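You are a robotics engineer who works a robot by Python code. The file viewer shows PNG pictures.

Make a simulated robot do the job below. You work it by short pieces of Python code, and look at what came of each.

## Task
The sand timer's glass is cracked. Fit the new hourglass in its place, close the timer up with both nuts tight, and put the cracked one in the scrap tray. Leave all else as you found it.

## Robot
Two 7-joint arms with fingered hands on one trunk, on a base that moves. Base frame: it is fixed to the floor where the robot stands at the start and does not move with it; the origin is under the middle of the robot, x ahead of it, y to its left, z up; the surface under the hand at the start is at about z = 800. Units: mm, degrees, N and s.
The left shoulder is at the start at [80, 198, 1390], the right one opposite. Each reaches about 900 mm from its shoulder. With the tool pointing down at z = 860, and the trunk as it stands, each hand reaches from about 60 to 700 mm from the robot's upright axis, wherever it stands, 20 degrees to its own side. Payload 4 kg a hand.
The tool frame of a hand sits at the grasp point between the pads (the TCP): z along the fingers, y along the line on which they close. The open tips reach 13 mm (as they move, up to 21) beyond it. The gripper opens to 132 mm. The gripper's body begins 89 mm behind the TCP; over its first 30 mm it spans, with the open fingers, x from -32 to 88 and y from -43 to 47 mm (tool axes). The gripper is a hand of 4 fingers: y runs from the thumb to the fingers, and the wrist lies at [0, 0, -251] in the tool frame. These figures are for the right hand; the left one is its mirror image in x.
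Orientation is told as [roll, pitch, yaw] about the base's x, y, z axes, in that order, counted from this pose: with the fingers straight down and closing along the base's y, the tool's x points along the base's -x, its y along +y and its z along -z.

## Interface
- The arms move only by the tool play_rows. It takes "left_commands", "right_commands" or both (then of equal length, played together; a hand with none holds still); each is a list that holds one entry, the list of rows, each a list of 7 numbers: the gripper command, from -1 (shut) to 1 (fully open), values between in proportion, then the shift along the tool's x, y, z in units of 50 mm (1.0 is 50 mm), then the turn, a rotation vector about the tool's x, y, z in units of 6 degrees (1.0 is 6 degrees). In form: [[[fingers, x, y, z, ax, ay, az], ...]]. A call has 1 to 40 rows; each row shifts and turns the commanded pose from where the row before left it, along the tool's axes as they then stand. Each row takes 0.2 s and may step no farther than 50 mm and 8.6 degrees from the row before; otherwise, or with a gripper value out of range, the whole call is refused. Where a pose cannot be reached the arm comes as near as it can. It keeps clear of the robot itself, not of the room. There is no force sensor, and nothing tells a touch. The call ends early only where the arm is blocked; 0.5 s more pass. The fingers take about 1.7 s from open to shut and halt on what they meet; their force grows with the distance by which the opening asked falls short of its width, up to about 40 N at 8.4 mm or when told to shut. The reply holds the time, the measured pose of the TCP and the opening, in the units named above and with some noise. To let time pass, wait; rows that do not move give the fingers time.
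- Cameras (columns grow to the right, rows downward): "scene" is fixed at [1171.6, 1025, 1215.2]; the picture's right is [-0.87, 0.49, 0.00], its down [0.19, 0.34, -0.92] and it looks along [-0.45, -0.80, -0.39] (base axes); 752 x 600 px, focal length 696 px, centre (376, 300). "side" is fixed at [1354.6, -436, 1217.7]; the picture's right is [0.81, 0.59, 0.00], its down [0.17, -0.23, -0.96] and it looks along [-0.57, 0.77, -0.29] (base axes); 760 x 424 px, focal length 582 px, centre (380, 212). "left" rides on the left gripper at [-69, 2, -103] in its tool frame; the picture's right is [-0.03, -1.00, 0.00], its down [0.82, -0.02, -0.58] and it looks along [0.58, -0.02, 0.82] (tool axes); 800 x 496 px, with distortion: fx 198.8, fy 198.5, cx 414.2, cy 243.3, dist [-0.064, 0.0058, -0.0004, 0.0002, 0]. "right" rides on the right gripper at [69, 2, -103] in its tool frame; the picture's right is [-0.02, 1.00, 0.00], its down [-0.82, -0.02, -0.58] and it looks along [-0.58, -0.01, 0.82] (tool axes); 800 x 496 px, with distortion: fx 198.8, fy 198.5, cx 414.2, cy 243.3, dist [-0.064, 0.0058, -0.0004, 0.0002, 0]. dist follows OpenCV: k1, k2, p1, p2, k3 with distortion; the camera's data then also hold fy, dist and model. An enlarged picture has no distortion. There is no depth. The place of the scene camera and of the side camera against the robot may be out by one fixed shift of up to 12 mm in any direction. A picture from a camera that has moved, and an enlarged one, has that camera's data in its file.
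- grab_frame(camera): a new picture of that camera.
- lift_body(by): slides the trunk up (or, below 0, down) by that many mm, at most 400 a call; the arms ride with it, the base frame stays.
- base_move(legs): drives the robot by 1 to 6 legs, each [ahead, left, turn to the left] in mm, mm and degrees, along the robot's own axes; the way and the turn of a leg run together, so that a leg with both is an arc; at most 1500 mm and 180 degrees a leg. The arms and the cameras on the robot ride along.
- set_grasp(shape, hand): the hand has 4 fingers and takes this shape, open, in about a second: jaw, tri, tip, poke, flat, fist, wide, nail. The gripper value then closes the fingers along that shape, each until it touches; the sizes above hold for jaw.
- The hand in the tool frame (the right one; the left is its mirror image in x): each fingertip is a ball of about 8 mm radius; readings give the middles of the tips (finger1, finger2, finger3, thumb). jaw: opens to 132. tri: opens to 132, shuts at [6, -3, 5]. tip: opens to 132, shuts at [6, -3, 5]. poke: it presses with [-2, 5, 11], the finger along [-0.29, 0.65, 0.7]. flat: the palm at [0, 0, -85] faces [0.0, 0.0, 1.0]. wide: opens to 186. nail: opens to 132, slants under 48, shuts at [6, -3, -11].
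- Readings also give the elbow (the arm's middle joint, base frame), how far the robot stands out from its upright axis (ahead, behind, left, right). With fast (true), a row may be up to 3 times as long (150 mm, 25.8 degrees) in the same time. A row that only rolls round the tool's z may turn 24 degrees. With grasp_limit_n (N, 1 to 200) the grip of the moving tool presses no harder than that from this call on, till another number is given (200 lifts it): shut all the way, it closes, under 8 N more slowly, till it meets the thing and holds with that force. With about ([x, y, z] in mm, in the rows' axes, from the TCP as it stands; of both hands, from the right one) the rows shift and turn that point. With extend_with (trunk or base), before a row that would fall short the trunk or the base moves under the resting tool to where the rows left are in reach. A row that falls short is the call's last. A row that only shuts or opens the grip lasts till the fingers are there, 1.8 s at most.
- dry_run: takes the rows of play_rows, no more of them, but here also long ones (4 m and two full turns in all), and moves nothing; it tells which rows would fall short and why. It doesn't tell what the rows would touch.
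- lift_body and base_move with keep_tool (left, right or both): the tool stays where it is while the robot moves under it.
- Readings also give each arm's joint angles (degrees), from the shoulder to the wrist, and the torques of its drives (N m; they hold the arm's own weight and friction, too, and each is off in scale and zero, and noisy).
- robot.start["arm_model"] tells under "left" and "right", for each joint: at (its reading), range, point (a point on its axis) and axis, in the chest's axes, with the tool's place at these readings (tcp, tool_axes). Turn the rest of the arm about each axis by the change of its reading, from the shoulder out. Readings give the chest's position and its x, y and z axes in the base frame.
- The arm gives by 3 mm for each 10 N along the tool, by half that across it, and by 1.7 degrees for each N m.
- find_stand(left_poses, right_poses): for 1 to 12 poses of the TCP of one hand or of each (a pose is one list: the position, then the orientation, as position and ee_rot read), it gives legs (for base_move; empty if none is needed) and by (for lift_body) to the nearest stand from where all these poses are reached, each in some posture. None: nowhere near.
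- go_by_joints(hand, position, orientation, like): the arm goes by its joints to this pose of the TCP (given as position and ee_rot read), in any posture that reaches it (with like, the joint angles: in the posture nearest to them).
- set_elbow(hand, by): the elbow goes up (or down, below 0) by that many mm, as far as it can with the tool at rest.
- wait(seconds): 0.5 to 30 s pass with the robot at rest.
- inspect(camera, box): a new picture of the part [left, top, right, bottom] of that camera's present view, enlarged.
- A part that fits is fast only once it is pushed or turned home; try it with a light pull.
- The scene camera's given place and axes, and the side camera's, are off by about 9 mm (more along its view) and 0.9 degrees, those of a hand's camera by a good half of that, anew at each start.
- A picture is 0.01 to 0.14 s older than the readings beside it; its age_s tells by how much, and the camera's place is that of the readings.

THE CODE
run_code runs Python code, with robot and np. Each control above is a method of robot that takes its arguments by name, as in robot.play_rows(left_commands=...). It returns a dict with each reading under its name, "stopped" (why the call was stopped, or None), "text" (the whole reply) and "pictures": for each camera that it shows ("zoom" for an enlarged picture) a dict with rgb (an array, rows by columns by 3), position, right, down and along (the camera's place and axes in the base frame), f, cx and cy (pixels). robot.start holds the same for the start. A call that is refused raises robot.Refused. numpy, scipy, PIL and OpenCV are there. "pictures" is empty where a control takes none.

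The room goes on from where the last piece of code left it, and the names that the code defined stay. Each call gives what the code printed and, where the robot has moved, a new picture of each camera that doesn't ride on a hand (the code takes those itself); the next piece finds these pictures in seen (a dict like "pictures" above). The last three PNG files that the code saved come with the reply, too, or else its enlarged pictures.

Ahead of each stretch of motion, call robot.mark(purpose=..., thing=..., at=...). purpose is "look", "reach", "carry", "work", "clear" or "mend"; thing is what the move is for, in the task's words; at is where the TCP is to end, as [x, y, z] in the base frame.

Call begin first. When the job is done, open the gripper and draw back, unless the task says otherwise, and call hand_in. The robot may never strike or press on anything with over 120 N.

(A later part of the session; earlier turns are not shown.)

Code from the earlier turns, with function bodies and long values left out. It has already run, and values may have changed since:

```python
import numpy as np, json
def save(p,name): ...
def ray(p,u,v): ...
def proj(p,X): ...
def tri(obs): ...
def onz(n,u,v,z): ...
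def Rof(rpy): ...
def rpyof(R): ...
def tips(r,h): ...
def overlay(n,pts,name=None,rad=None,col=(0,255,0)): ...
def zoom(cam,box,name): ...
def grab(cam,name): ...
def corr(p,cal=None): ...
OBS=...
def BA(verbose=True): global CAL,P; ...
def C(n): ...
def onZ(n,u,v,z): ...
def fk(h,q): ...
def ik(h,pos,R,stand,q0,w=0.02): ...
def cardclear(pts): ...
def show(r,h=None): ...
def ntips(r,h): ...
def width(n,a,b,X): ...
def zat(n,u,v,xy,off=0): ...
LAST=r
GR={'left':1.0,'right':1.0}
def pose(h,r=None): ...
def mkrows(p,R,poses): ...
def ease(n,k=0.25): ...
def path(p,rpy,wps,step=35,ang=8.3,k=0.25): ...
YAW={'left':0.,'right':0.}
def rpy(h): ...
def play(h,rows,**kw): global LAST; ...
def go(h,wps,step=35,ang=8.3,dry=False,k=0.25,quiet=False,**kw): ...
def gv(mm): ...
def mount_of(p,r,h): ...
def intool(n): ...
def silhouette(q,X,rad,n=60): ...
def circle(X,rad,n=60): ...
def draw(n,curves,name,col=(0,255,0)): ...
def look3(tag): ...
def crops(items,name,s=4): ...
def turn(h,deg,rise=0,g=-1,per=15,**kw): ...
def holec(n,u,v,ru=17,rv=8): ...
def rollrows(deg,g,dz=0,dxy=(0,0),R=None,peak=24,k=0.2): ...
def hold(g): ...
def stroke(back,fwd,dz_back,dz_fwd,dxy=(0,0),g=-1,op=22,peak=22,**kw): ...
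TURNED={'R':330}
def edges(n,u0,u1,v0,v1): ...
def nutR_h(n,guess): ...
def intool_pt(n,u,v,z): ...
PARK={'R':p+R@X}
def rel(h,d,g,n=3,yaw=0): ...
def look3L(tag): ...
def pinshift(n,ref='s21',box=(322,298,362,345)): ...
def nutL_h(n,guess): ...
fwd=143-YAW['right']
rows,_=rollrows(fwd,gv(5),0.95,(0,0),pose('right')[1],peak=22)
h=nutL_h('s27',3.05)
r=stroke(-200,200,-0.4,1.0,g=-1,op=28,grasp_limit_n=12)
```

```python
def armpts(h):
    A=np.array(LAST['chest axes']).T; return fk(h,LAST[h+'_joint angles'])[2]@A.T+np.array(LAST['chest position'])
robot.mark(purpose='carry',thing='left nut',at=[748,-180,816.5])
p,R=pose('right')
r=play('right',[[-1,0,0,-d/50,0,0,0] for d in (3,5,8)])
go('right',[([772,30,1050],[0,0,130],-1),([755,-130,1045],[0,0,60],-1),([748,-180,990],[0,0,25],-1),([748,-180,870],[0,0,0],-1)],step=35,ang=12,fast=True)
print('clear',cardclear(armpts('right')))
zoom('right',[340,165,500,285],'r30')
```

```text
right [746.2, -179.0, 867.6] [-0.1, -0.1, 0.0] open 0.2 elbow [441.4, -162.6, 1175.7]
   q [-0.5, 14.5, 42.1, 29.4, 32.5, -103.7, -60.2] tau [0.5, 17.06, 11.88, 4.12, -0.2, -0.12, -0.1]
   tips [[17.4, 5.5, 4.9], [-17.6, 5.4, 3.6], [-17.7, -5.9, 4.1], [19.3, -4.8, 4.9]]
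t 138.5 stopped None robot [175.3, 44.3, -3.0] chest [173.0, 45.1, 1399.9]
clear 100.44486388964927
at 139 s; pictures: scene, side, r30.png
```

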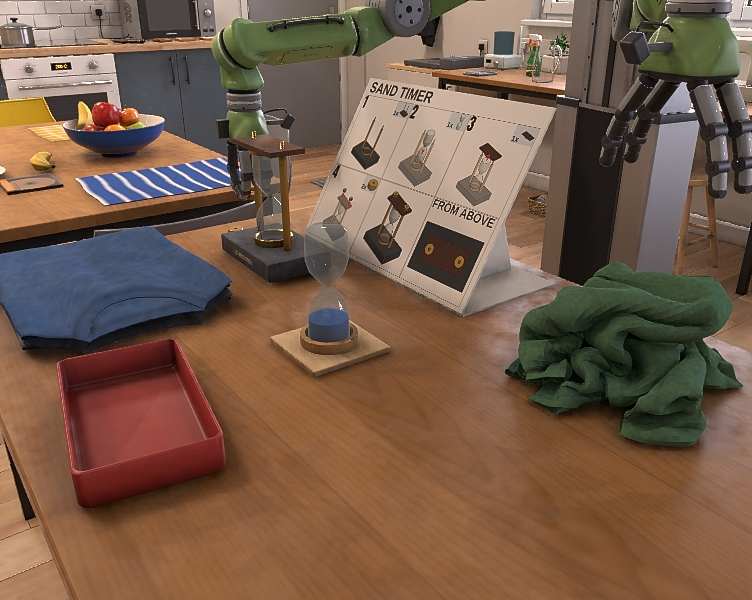

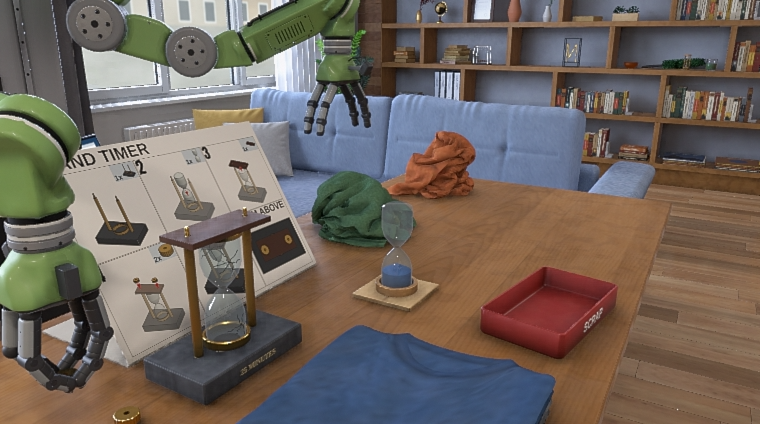

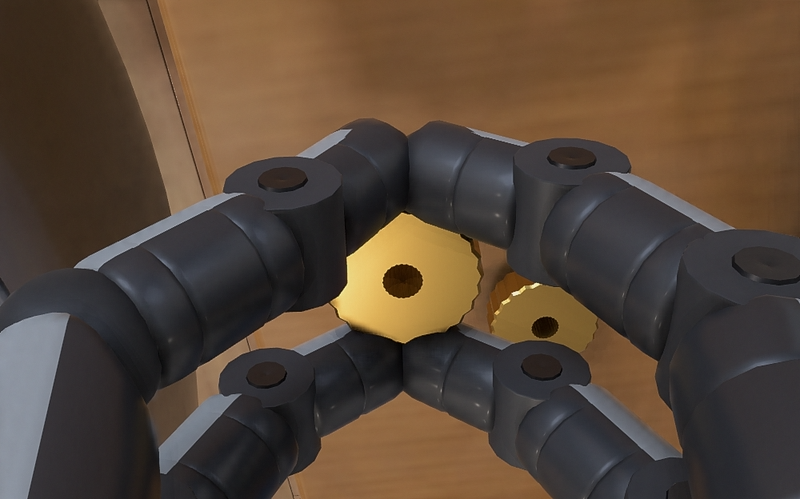

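```python
go('right',[([745,-180,816.5],[0,0,0],-1)],step=18); print('clear',cardclear(armpts('right')))
robot.mark(purpose='clear',thing='left nut',at=[745,-180,816.5])
r=play('right',hold(gv(34))*2); show(r,'right')
zoom('right',[340,165,500,285],'r31'); zoom('side',[0,335,160,424],'d31')
```

```text
right [747.1, -181.2, 816.1] [0.1, 0.0, 0.1] open 0.2 elbow [455.2, -166.8, 1174.9]
   q [-0.3, 21.1, 31.4, 24.2, 27.2, -91.5, -65.7] tau [1.14, 18.12, 12.94, 4.25, -0.37, -0.19, -0.07]
   tips [[17.4, 5.5, 4.9], [-17.6, 5.4, 3.6], [-17.7, -5.9, 4.1], [19.4, -4.5, 4.0]]
t 139.6 stopped None robot [175.3, 44.3, -3.0] chest [174.0, 43.9, 1404.0]
clear 92.41794254913805
right [746.7, -181.3, 816.6] [0.1, -0.1, 0.1] open 34.5 elbow [455.7, -165.5, 1175.6]
   q [-0.3, 20.7, 31.7, 24.4, 27.2, -91.5, -65.7] tau [0.98, 18.13, 12.32, 3.96, -0.25, -0.17, -0.09]
   tips [[17.7, 26.1, 5.1], [-17.7, 24.1, 5.5], [-18.0, -24.8, 4.5], [18.7, -25.5, 4.4]]
t 140.8 stopped None robot [175.3, 44.3, -3.0] chest [173.6, 43.9, 1404.0]
at 141 s; pictures: scene, side, r31.png, d31.png
```

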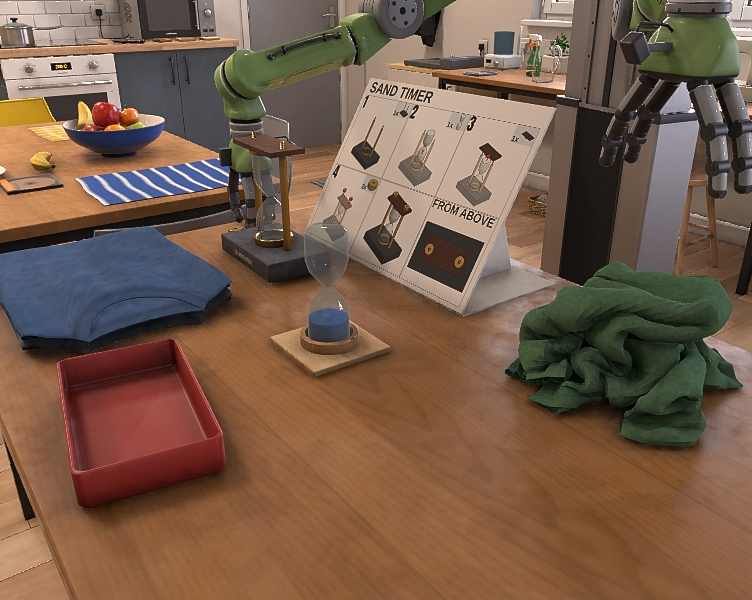

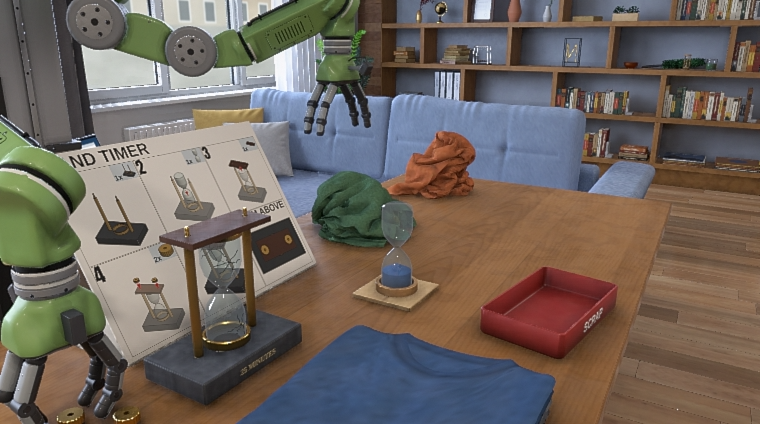

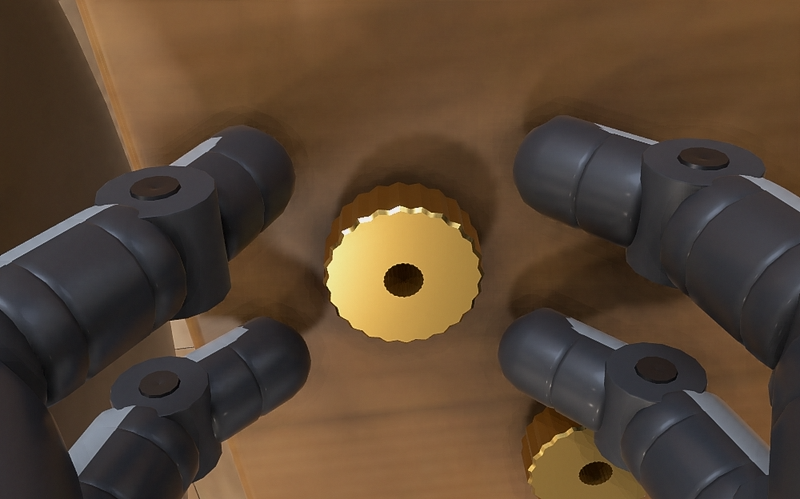

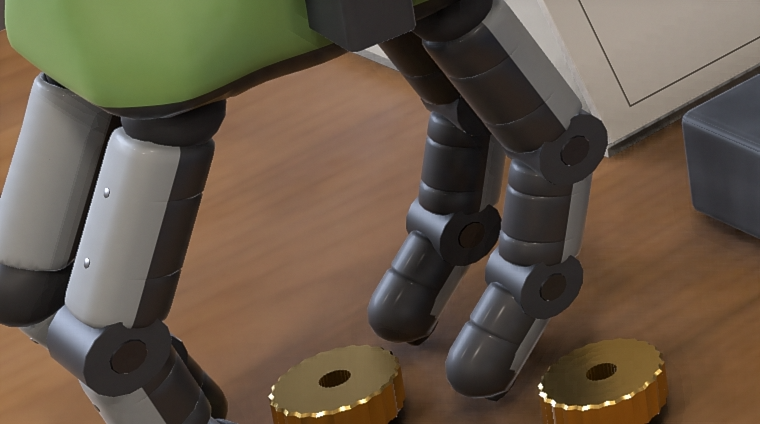

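```python
p,R=pose('right'); PARK['L']=p+R@intool_pt('r31',404,280,2.0); print(PARK, p+R@intool_pt('r31',595,473,2.0), onZ('d31',335,378,814.3), onZ('d31',601,372,814.3))
robot.mark(purpose='reach',thing='top plate',at=[780,11,1022])
go('right',[([747,-181,860],[0,0,2],gv(34)),([752,-170,1010],[0,0,45],gv(78)),([768,-80,1050],[0,0,80],gv(78)),([780.1,5,1045],[0,0,94.7],gv(78)),([780.1,11,1022],[0,0,94.7],gv(78))],step=40)
zoom('right',[320,130,520,320],'r32'); zoom('scene',[205,80,335,180],'s32'); zoom('side',[145,175,295,259],'d32')
```

```text
{'R': array([ 792.66794347, -142.70273025,  814.69985059]), 'L': array([ 746.10296187, -180.99755137,  814.59948249])} [ 793.33585514 -142.61511433  814.7488825 ] [ 745.6 -181.9  814.3] [ 793.5 -143.2  814.3]
right [781.2, 12.3, 1022.9] [0.4, -0.2, 94.4] open 76.6 elbow [486.2, -80.4, 1254.4]
   q [-20.4, 31.0, 43.3, 26.6, 44.8, -126.2, -122.5] tau [0.88, 20.02, 13.26, 4.53, -0.18, -0.07, 0.02]
   tips [[18.5, 46.3, 5.7], [-18.5, 47.6, 4.5], [-17.9, -46.2, 4.9], [18.7, -47.3, 4.6]]
t 144.7 stopped None robot [175.3, 44.2, -3.0] chest [175.8, 45.3, 1407.2]
at 145 s; pictures: scene, side, r32.png, s32.png, d32.png
```

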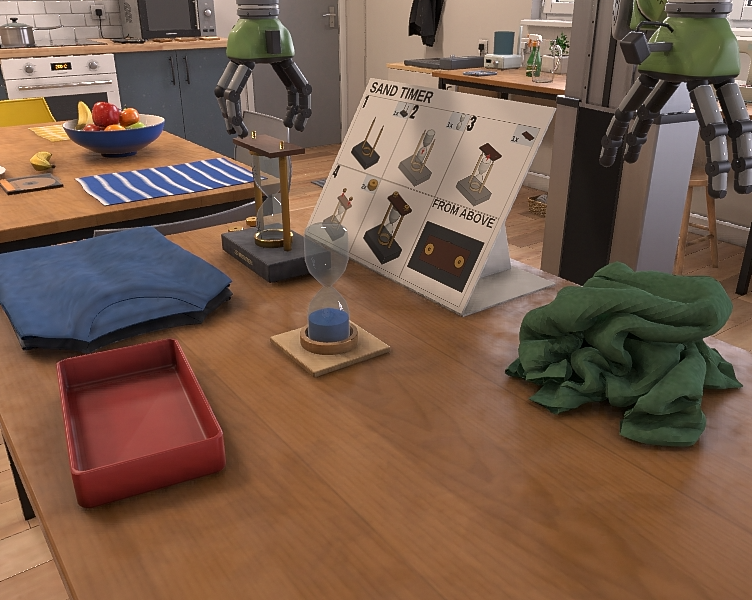

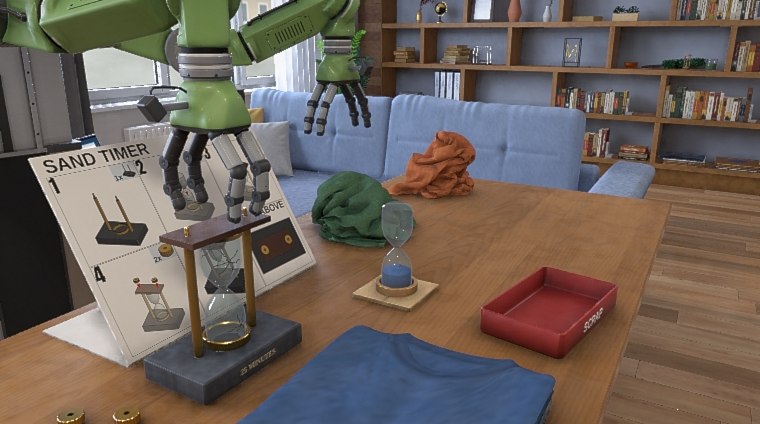

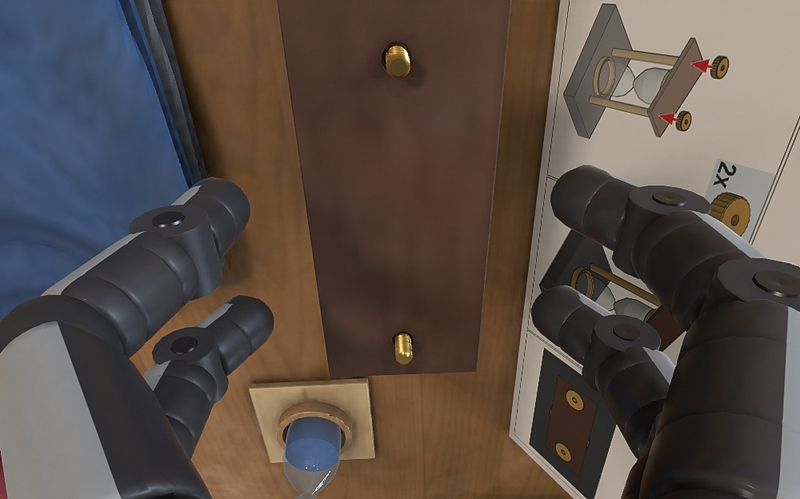

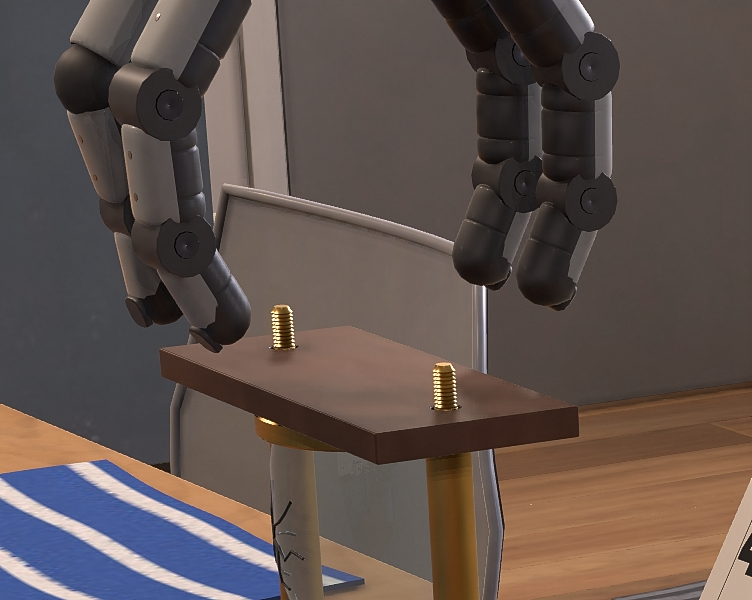

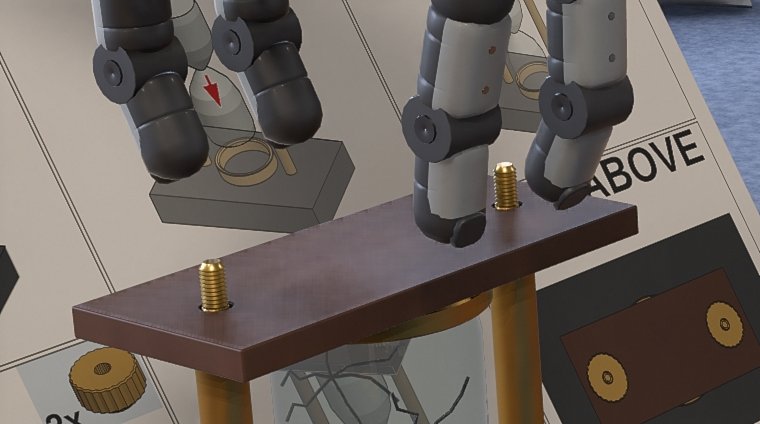

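```python
OBS['pinL']=[('s32',444,364.5),('d32',505,164.5)]
print('pinL',tri([(C(n),u,v) for n,u,v in OBS['pinL']]))
zt=1022.7-993.3
E=[intool_pt('r32',u,v,zt) for u,v in [(277,0),(329.5,376),(511,0),(477,372.5)]]; print(np.round(E,1))
pa,pb=intool_pt('r32',398,63,1022.7-1004.8),intool_pt('r32',403.5,359,1022.7-1004.8); print(pa,pb)
mid0=(E[0]+E[2])/2; mid1=(E[1]+E[3])/2; ang=np.degrees(np.arctan2(mid0[1]-mid1[1],mid0[0]-mid1[0])); yc=np.interp(0,[mid1[0],mid0[0]],[mid1[1],mid0[1]]); print(ang,yc,(pa+pb)/2)
```

```text
pinL (array([ 776.1,   59. , 1004.4]), [0.0, 0.0])
[[ 62.2 -28.9  29.4]
 [-65.  -27.6  29.4]
 [ 60.6  28.4  29.4]
 [-65.   30.1  29.4]]
[49.4  0.2 17.9] [-46.4   1.   17.9]
-0.6799021771473397 0.47863924050632745 [ 1.5  0.6 17.9]
at 145 s; pictures: none, as the robot has not moved
```

```python
p,R=pose('right'); tgt=p+R@[1.3,0.5,28.8]; print(tgt)
robot.mark(purpose='reach',thing='top plate',at=[780,11,994])
go('right',[(tgt,[0.1,-0.05,94.8],gv(70))],step=10)
zoom('side',[145,175,295,259],'d33')
r=play('right',hold(-1)*2,grasp_limit_n=15); show(r,'right')
zoom('right',[320,130,520,340],'r34'); zoom('scene',[205,80,335,180],'s34'); zoom('side',[145,175,295,259],'d34')
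```

```text
[780.59304068  11.05027547 994.09983005]
right [780.1, 10.3, 993.3] [0.1, 0.2, 94.9] open 69.1 elbow [483.1, -83.0, 1243.3]
   q [-20.3, 30.2, 40.2, 27.0, 40.9, -120.2, -126.6] tau [1.14, 20.83, 13.85, 4.71, -0.31, -0.07, -0.13]
   tips [[18.7, 41.8, 4.8], [-18.2, 43.2, 5.2], [-18.0, -41.9, 5.0], [18.1, -43.2, 5.2]]
t 145.9 stopped None robot [175.3, 44.3, -3.0] chest [175.0, 45.0, 1410.9]
right [780.1, 10.2, 993.3] [0.1, 0.2, 94.9] open 52.5 elbow [483.1, -83.0, 1243.3]
   q [-20.3, 30.1, 40.2, 27.0, 40.9, -120.2, -126.6] tau [1.35, 20.22, 13.7, 5.17, -0.34, -0.16, -0.1]
   tips [[17.8, 33.7, 5.0], [-17.8, 34.4, 5.1], [-18.3, -33.7, 5.1], [18.1, -33.8, 4.6]]
t 147.1 stopped None robot [175.3, 44.3, -3.0] chest [175.0, 45.0, 1410.9]
at 147 s; pictures: scene, side, r34.png, s34.png, d34.png
```

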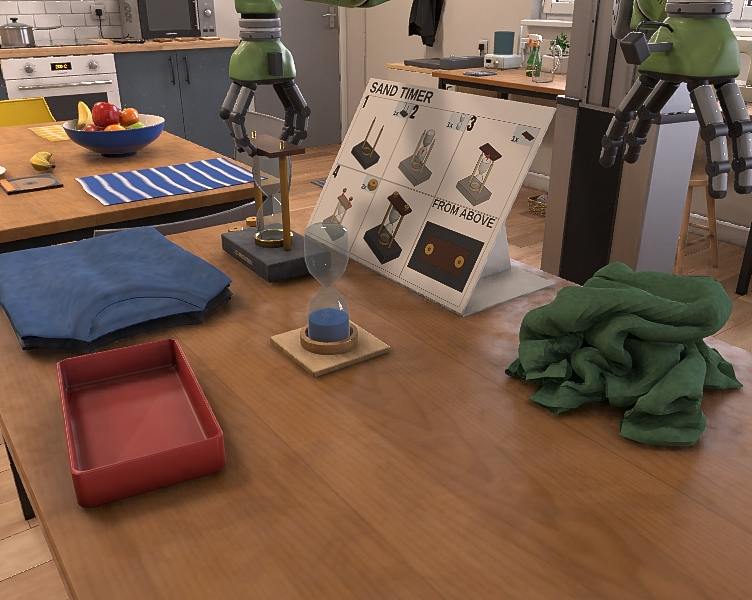

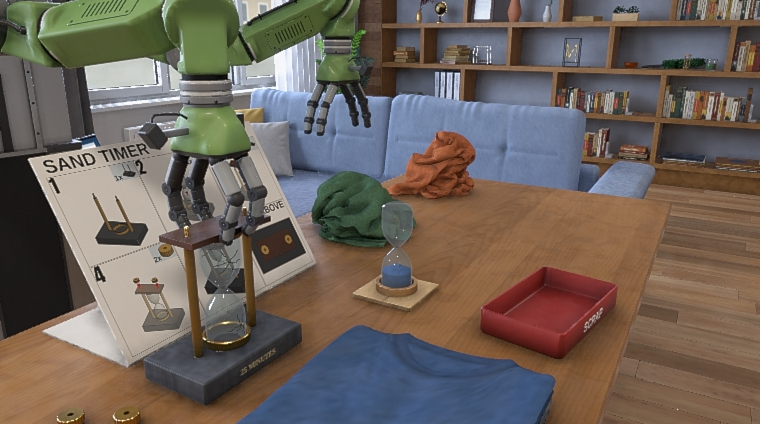

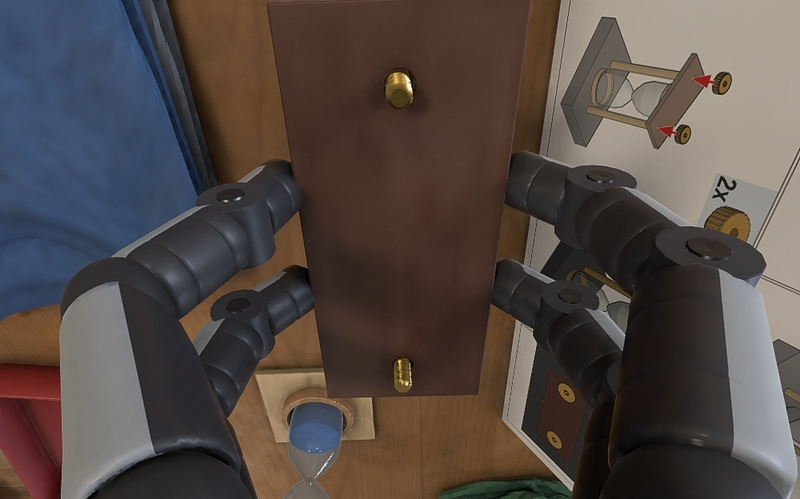

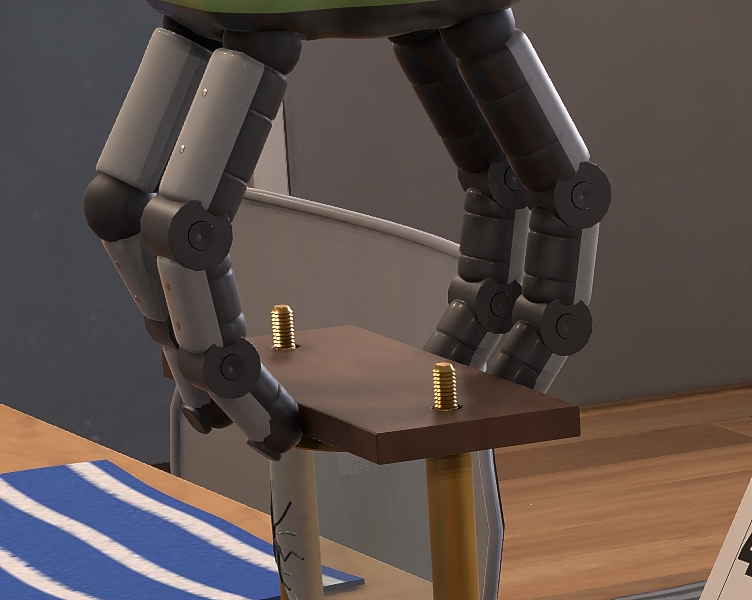

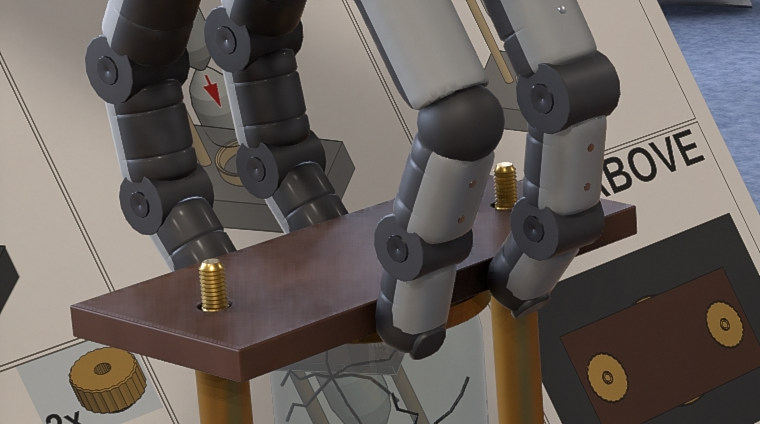

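```python
PLATE0=dict(LAST)
robot.mark(purpose='carry',thing='top plate',at=[780,10,1021])
r=play('right',[[-1,0,0,-d/50,0,0,0] for d in (1.5,2,2.5,3)]); show(r,'right')
zoom('scene',[205,80,335,180],'s35'); ps=pinshift('s35','s34',(428,358,462,375)); print(ps)
if abs(ps[0])<4 and abs(ps[1])<4:
    r=play('right',[[-1,0,0,-d/50,0,0,0] for d in (3,3,4,4,4)]); show(r,'right')
zoom('right',[320,130,520,340],'r36'); zoom('scene',[205,80,335,180],'s36'); zoom('side',[145,175,295,259],'d36')
```

```text
right [780.4, 10.4, 1003.2] [0.1, 0.2, 94.9] open 52.5 elbow [484.8, -81.9, 1248.9]
   q [-20.4, 30.0, 41.7, 26.7, 41.8, -121.8, -125.6] tau [1.89, 20.51, 13.91, 5.14, -0.35, -0.14, 0.02]
   tips [[17.8, 33.7, 5.0], [-17.8, 34.4, 5.1], [-18.3, -33.7, 5.1], [18.1, -33.8, 4.6]]
t 148.4 stopped None robot [175.3, 44.3, -3.0] chest [175.0, 45.0, 1410.9]
(0, 0, 0.78)
right [780.3, 10.0, 1018.6] [-0.1, 0.2, 94.8] open 52.5 elbow [482.0, -83.2, 1251.4]
   q [-20.3, 30.0, 44.3, 26.0, 43.5, -124.6, -123.9] tau [0.26, 21.45, 13.76, 5.4, -0.22, -0.31, -0.04]
   tips [[17.8, 33.7, 5.0], [-17.8, 34.4, 5.1], [-18.3, -33.7, 5.1], [18.1, -33.8, 4.6]]
t 149.7 stopped None robot [175.3, 44.3, -3.0] chest [174.9, 44.9, 1410.9]
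at 150 s; pictures: scene, side, r36.png, s36.png, d36.png
```

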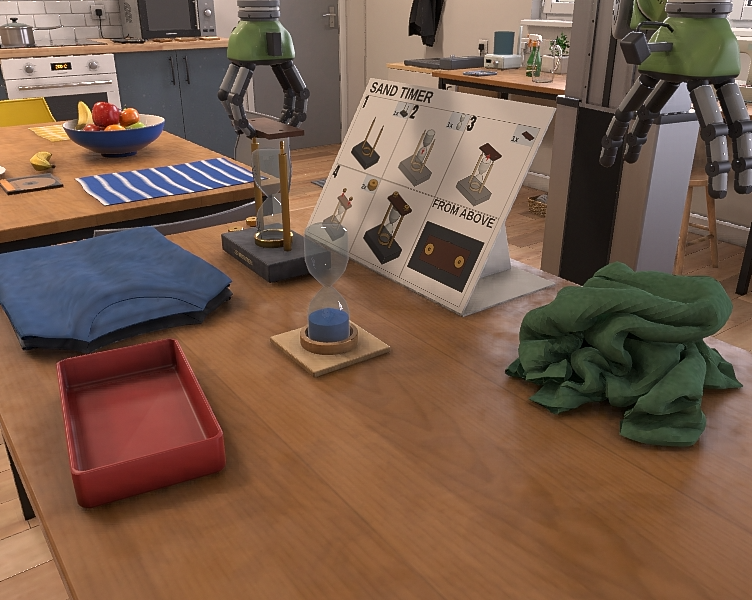

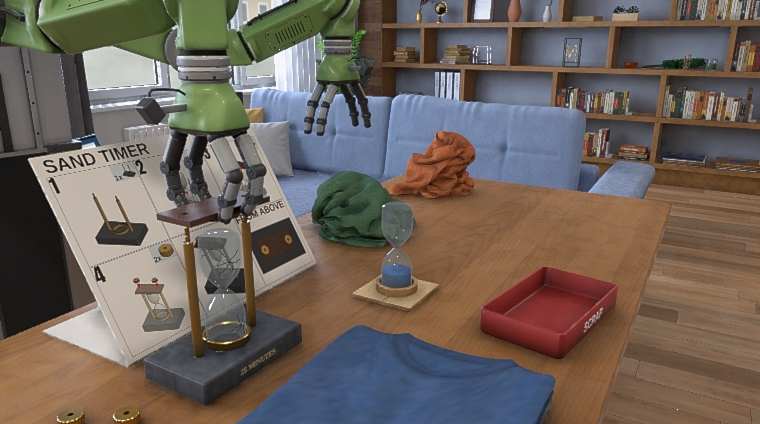

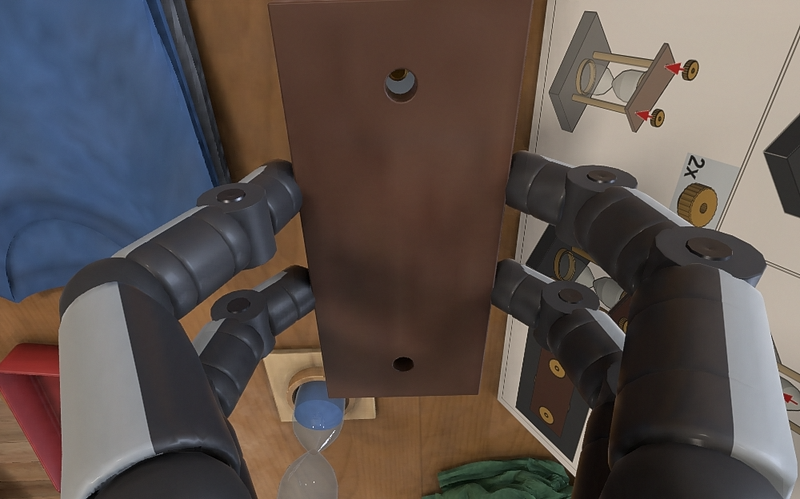

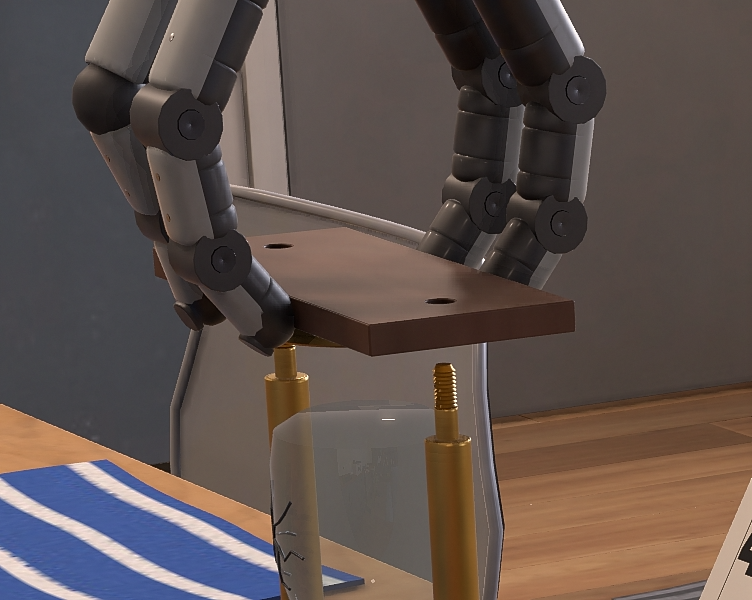

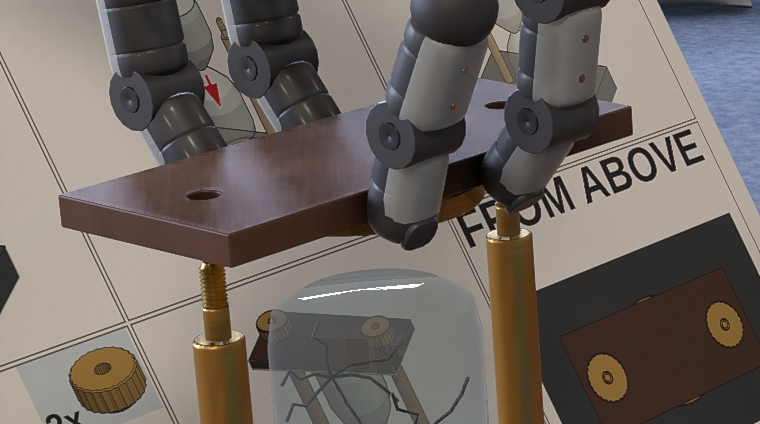

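```python
def go2(wl,wr,step=35,ang=8.3,delay=(0,0),dry=False,**kw):
    global LAST
    out={}
    for h,w,dl in (('left',wl,delay[0]),('right',wr,delay[1])):
        p,R=pose(h); out[h]=hold(GR[h])*dl+mkrows(p,R,path(p,rpy(h),w,step,ang))
    n=max(len(v) for v in out.values())
    for h in out: out[h]+=hold(out[h][-1][0])*(n-len(out[h]))
    if dry: print(n,robot.dry_run(left_commands=[out['left']],right_commands=[out['right']])['text']); return
    r=robot.play_rows(left_commands=[out['left']],right_commands=[out['right']],**kw); LAST=r
    if r['stopped'] or 'short' in r['text']: print('!!',r['stopped'],[l for l in r['text'].split('\n') if 'short' in l])
    for h,w in (('left',wl),('right',wr)): GR[h]=w[-1][2]; YAW[h]=w[-1][1][2]
    show(r); return r
wl=[([680,490,1070],[0,0,-20],gv(64)),([760,260,1070],[0,0,-60],gv(64)),([779,40,1055],[0,0,-85.3],gv(64)),([780.1,11,1022],[0,0,-85.3],gv(64))]
wr=[([780.3,10,1048],[0,0,94.8],-1),([775,-30,1055],[0,0,94.8],-1),([750,-225,1050],[0,0,94.8],-1)]
go2(wl,wr,dry=True)
```

```text
24 every row is in reach
left fingertips at the last pose, as now bent (base frame): [[853.0, -3.0, 1018.0], [850.0, 33.0, 1018.0], [702.0, 21.0, 1018.0], [705.0, -15.0, 1018.0]]
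right fingertips at the last pose, as now bent (base frame): [[718.0, -246.0, 1046.0], [715.0, -210.0, 1046.0], [783.0, -204.0, 1046.0], [786.0, -240.0, 1046.0]]
at 150 s; pictures: scene, side
```

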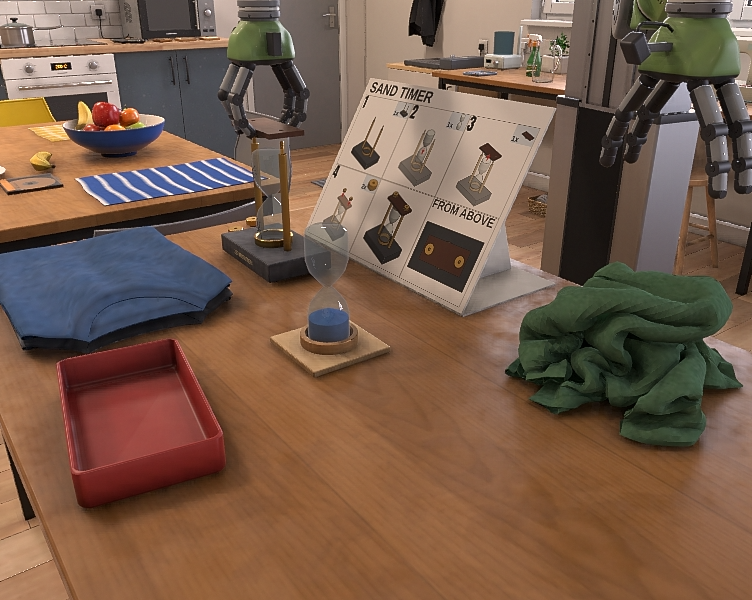

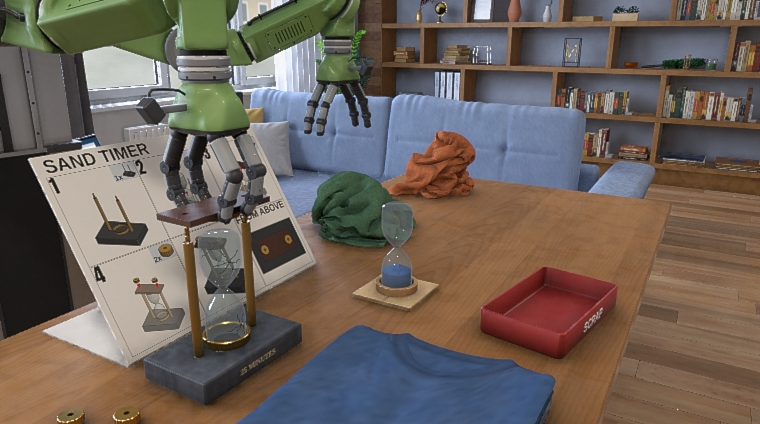

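```python
wr=[([780.3,10,1048],[0,0,94.8],-1),([782,-30,1055],[0,0,94.8],-1),([790,-205,1050],[0,0,94.8],-1)]
robot.mark(purpose='reach',thing='cracked hourglass',at=[780,11,1022])
go2(wl,wr)
zoom('left',[300,110,520,300],'l37'); zoom('scene',[205,80,335,180],'s37'); zoom('side',[145,175,295,259],'d37')
```

```text
left [778.1, 8.9, 1022.4] [0.3, 0.2, -85.5] open 63.3 elbow [492.9, 134.1, 1248.0]
   q [-20.9, 29.2, 44.3, 28.7, 45.1, -127.5, 73.9] tau [1.04, 19.69, 12.29, 5.98, -0.08, 0.0, 0.04]
   tips [[-18.6, 40.3, 5.4], [18.0, 40.4, 5.4], [18.0, -40.2, 4.8], [-17.8, -40.5, 5.2]]
right [791.0, -204.0, 1050.1] [-0.1, -0.1, 94.9] open 52.5 elbow [486.1, -179.0, 1255.2]
   q [1.7, 25.6, 52.3, 28.1, 49.9, -134.2, -139.9] tau [0.45, 19.67, 14.63, 4.67, -0.26, -0.22, -0.11]
   tips [[17.8, 33.7, 5.0], [-17.8, 34.4, 5.1], [-18.3, -33.7, 5.1], [18.1, -33.8, 4.6]]
t 155.6 stopped None robot [175.3, 44.2, -3.0] chest [175.5, 41.1, 1407.6]
at 156 s; pictures: scene, side, l37.png, s37.png, d37.png
```

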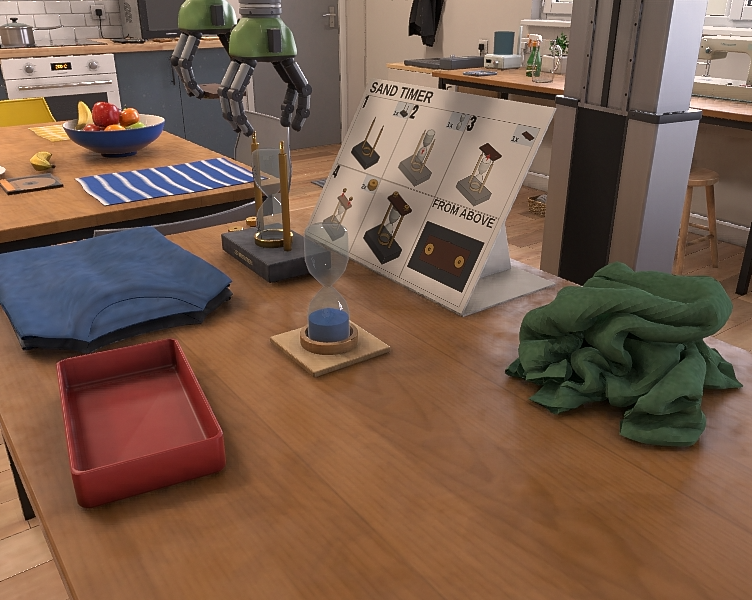

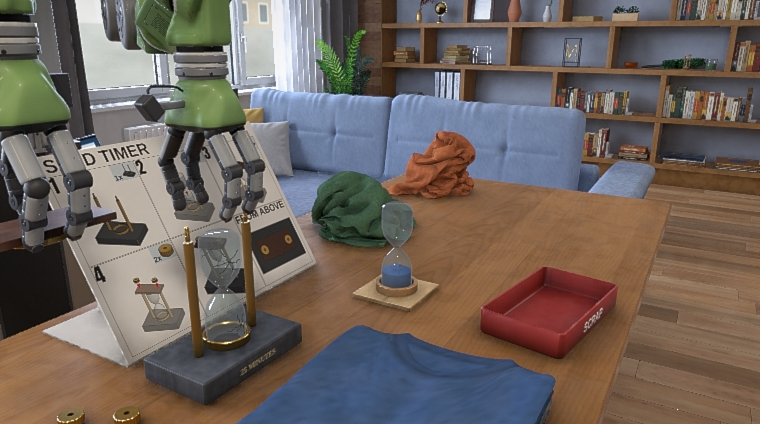

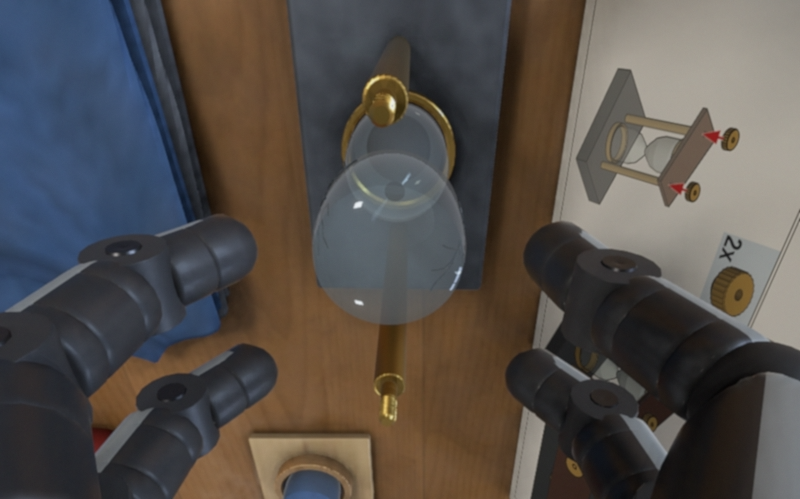

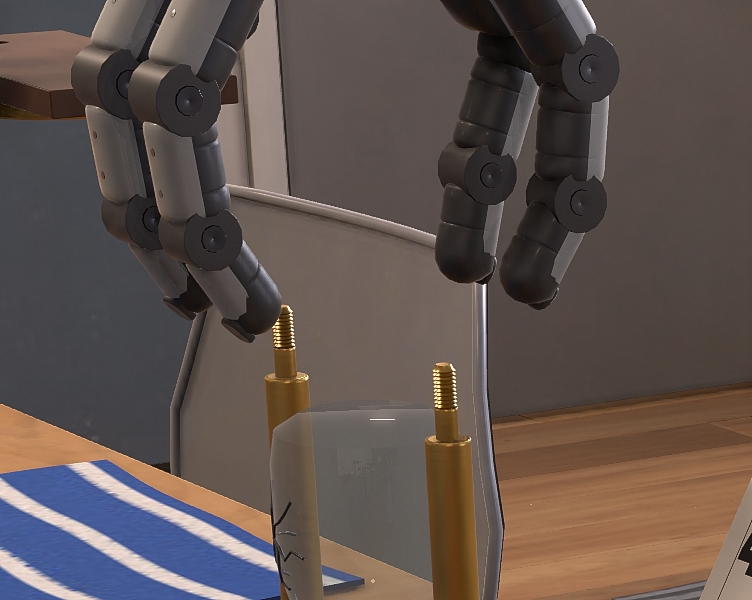

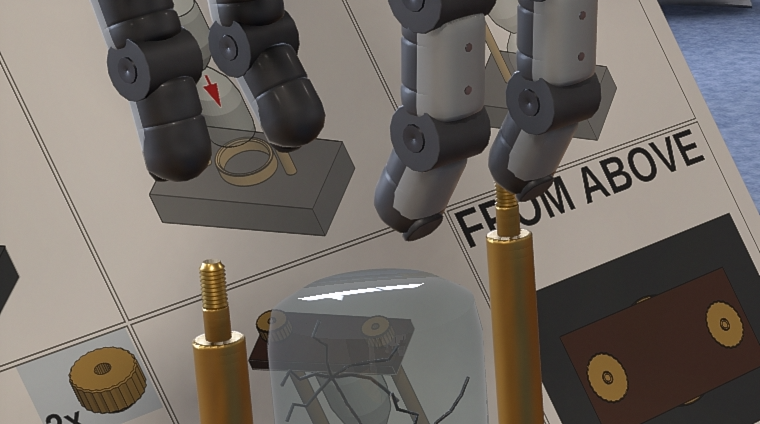

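```python
tA=tri([(C('d37'),177,147),(C('s37'),465,253)]);tB=tri([(C('d37'),292,116),(C('s37'),530,275)]);tD=tri([(C('d37'),522,163),(C('s37'),251,305)])
print(tA,tB,tD,(tA[0]+tD[0])/2); print(tips(LAST,'left').round(1))
def axis2(ns,a,nd,b):
    def mid(n,e):
        q=C(n); o,d1=ray(q,*e[0]); _,d2=ray(q,*e[1]); return o,(d1+d2)/np.linalg.norm(d1+d2)
    (o1,d1),(o2,d2)=mid(ns,a),mid(nd,b); s=np.linalg.solve(np.c_[d1[:2],-d2[:2]],(o2-o1)[:2]); return (o1+s[0]*d1).round(1),round((o2+s[1]*d2)[2],1)
zoom('scene',[215,140,340,255],'s38'); zoom('side',[150,225,310,355],'d38')
draw('s37',[silhouette(C('s37'),X,8) for X in tips(LAST,'left')],'a.png')
```

```text
(array([ 739.5,  -12.7, 1018.8]), [0.3, 0.3]) (array([ 736.2,   24. , 1018.2]), [0.2, 0.2]) (array([ 816.3,   30.5, 1018.6]), [0.1, 0.1]) [ 777.9    8.9 1018.7]
[[ 819.8   -6.5 1017.1]
 [ 817.    30.  1017.3]
 [ 736.6   23.7 1017.5]
 [ 739.1  -12.  1016.9]]
at 156 s; pictures: s38.png, d38.png, a.png
```

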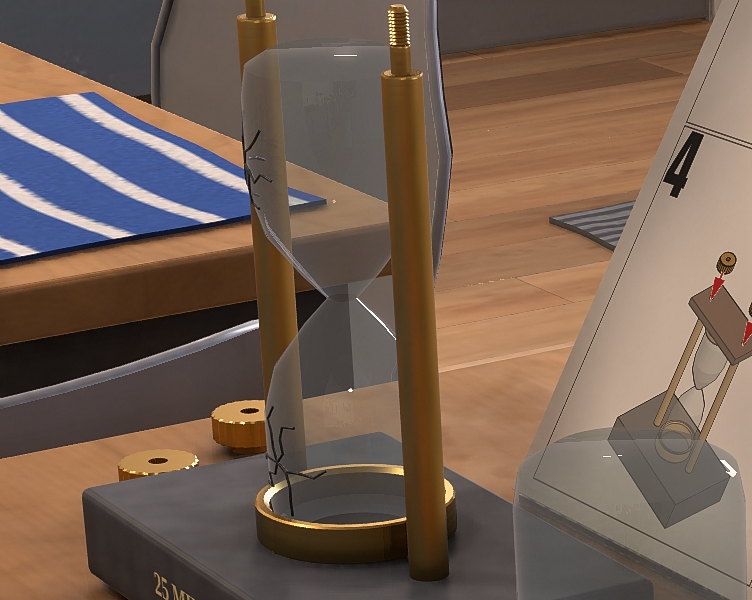

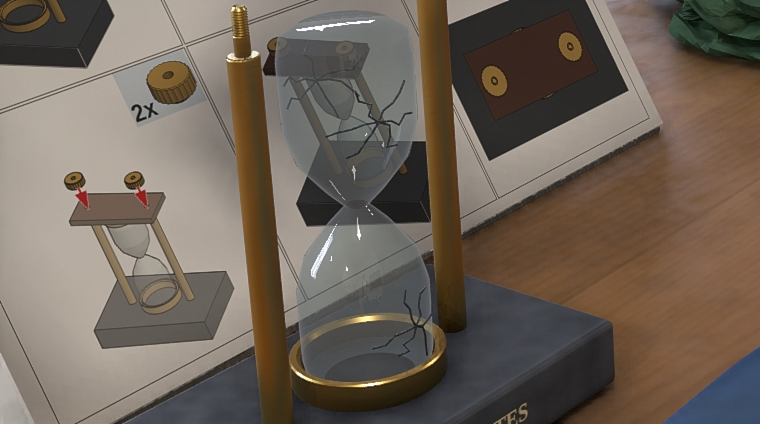

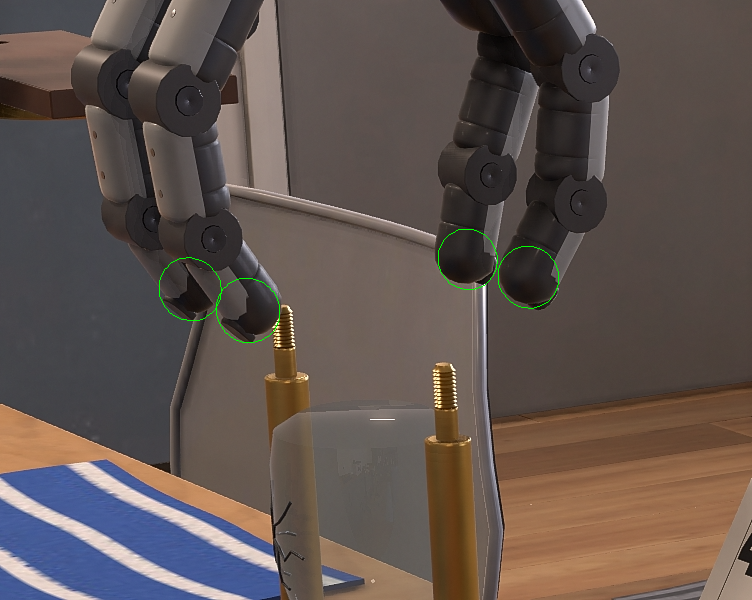

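```python
Wo=tri([(C('s38'),342,298),(C('d38'),357,204)]); RING=axis2('s38',[(256,500),(456,496)],'d38',[(289,360),(448,345)]); print(Wo,RING)
robot.mark(purpose='reach',thing='cracked hourglass',at=[780,11,966])
go('left',[([Wo[0][0],Wo[0][1],1000],[0,0,-85.3],gv(60)),([Wo[0][0],Wo[0][1],965.5],[0,0,-85.3],gv(60))],step=14)
zoom('left',[300,130,520,320],'l39')
```

```text
(array([780.6,  11. , 908.5]), [0.2, 0.2]) (array([780.4,  11.3, 844.5]), np.float64(843.0))
left [781.0, 12.1, 965.5] [-0.3, -0.1, -85.5] open 60.2 elbow [496.1, 138.2, 1230.9]
   q [-20.4, 30.8, 35.5, 28.0, 38.6, -115.5, 66.3] tau [1.08, 18.7, 12.84, 6.31, -0.05, 0.03, 0.05]
   tips [[-17.8, 37.9, 4.8], [18.0, 37.9, 5.7], [17.9, -38.6, 5.5], [-18.8, -37.5, 4.8]]
t 157.1 stopped None robot [175.3, 44.3, -3.0] chest [176.3, 44.0, 1411.2]
at 157 s; pictures: scene, side, l39.png
```

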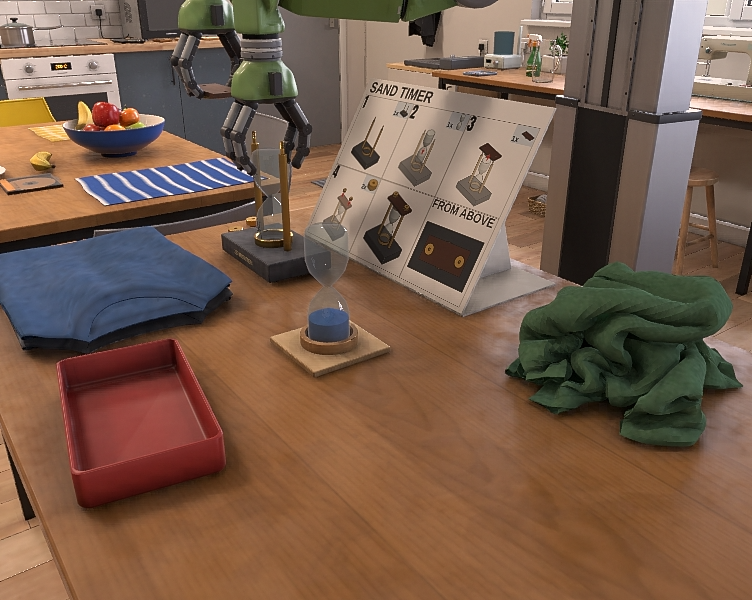

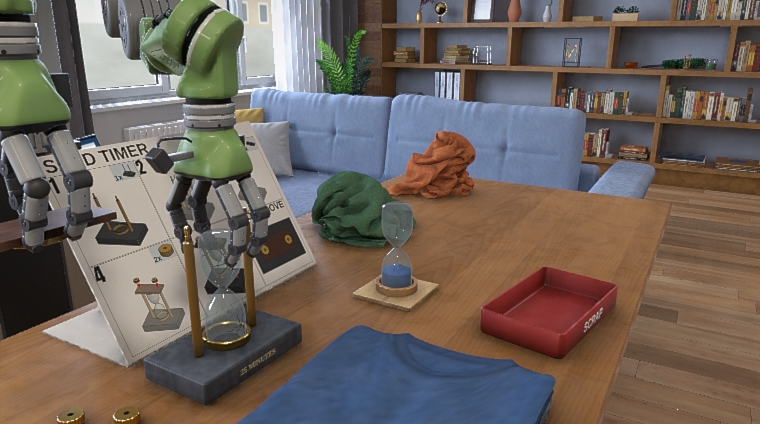

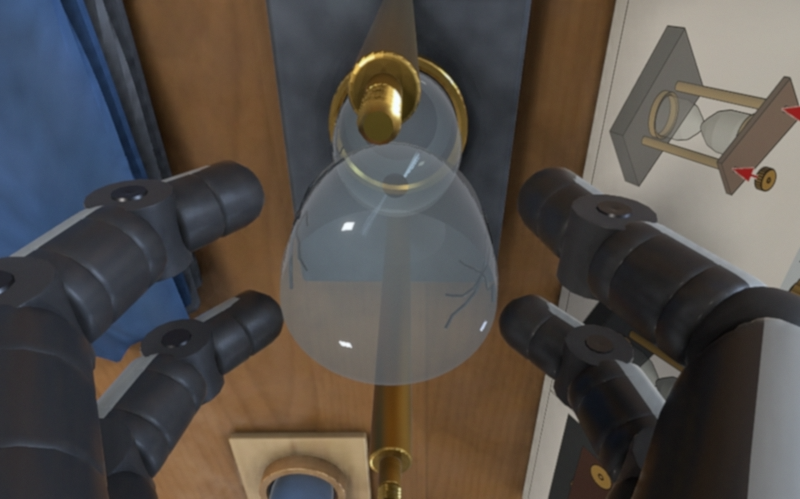

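```python
r=play('left',hold(-1)*2,grasp_limit_n=10); show(r,'left'); OLD0=dict(LAST)
zoom('left',[300,130,520,320],'l40')
robot.mark(purpose='carry',thing='cracked hourglass',at=[781,12,985])
r=play('left',[[-1,0,0,-d/50,0,0,0] for d in (2,4,6,8)]); show(r,'left')
zoom('left',[300,130,520,320],'l41'); zoom('scene',[215,130,340,255],'s41'); zoom('side',[150,215,310,355],'d41')
```

```text
left [780.9, 12.1, 965.0] [-0.3, -0.1, -85.5] open 34.4 elbow [494.1, 134.2, 1229.2]
   q [-20.4, 30.8, 35.5, 28.0, 38.6, -115.5, 66.4] tau [0.76, 19.27, 13.38, 6.54, -0.05, -0.06, 0.04]
   tips [[-17.8, 25.0, 5.7], [18.4, 24.9, 4.1], [18.8, -25.1, 5.4], [-19.3, -23.0, 5.0]]
t 158.8 stopped None robot [175.3, 44.3, -3.0] chest [176.4, 43.9, 1411.1]
left [779.5, 11.2, 986.5] [-0.2, -0.1, -85.5] open 34.4 elbow [493.9, 134.1, 1239.8]
   q [-20.4, 29.9, 39.2, 27.6, 40.6, -119.0, 68.3] tau [0.87, 19.87, 12.93, 6.23, -0.07, 0.03, 0.0]
   tips [[-17.8, 25.0, 5.7], [18.4, 24.9, 4.1], [18.8, -25.1, 5.4], [-19.3, -23.0, 5.0]]
t 160.0 stopped None robot [175.3, 44.3, -3.0] chest [176.2, 43.9, 1411.2]
at 160 s; pictures: scene, side, l41.png, s41.png, d41.png
```

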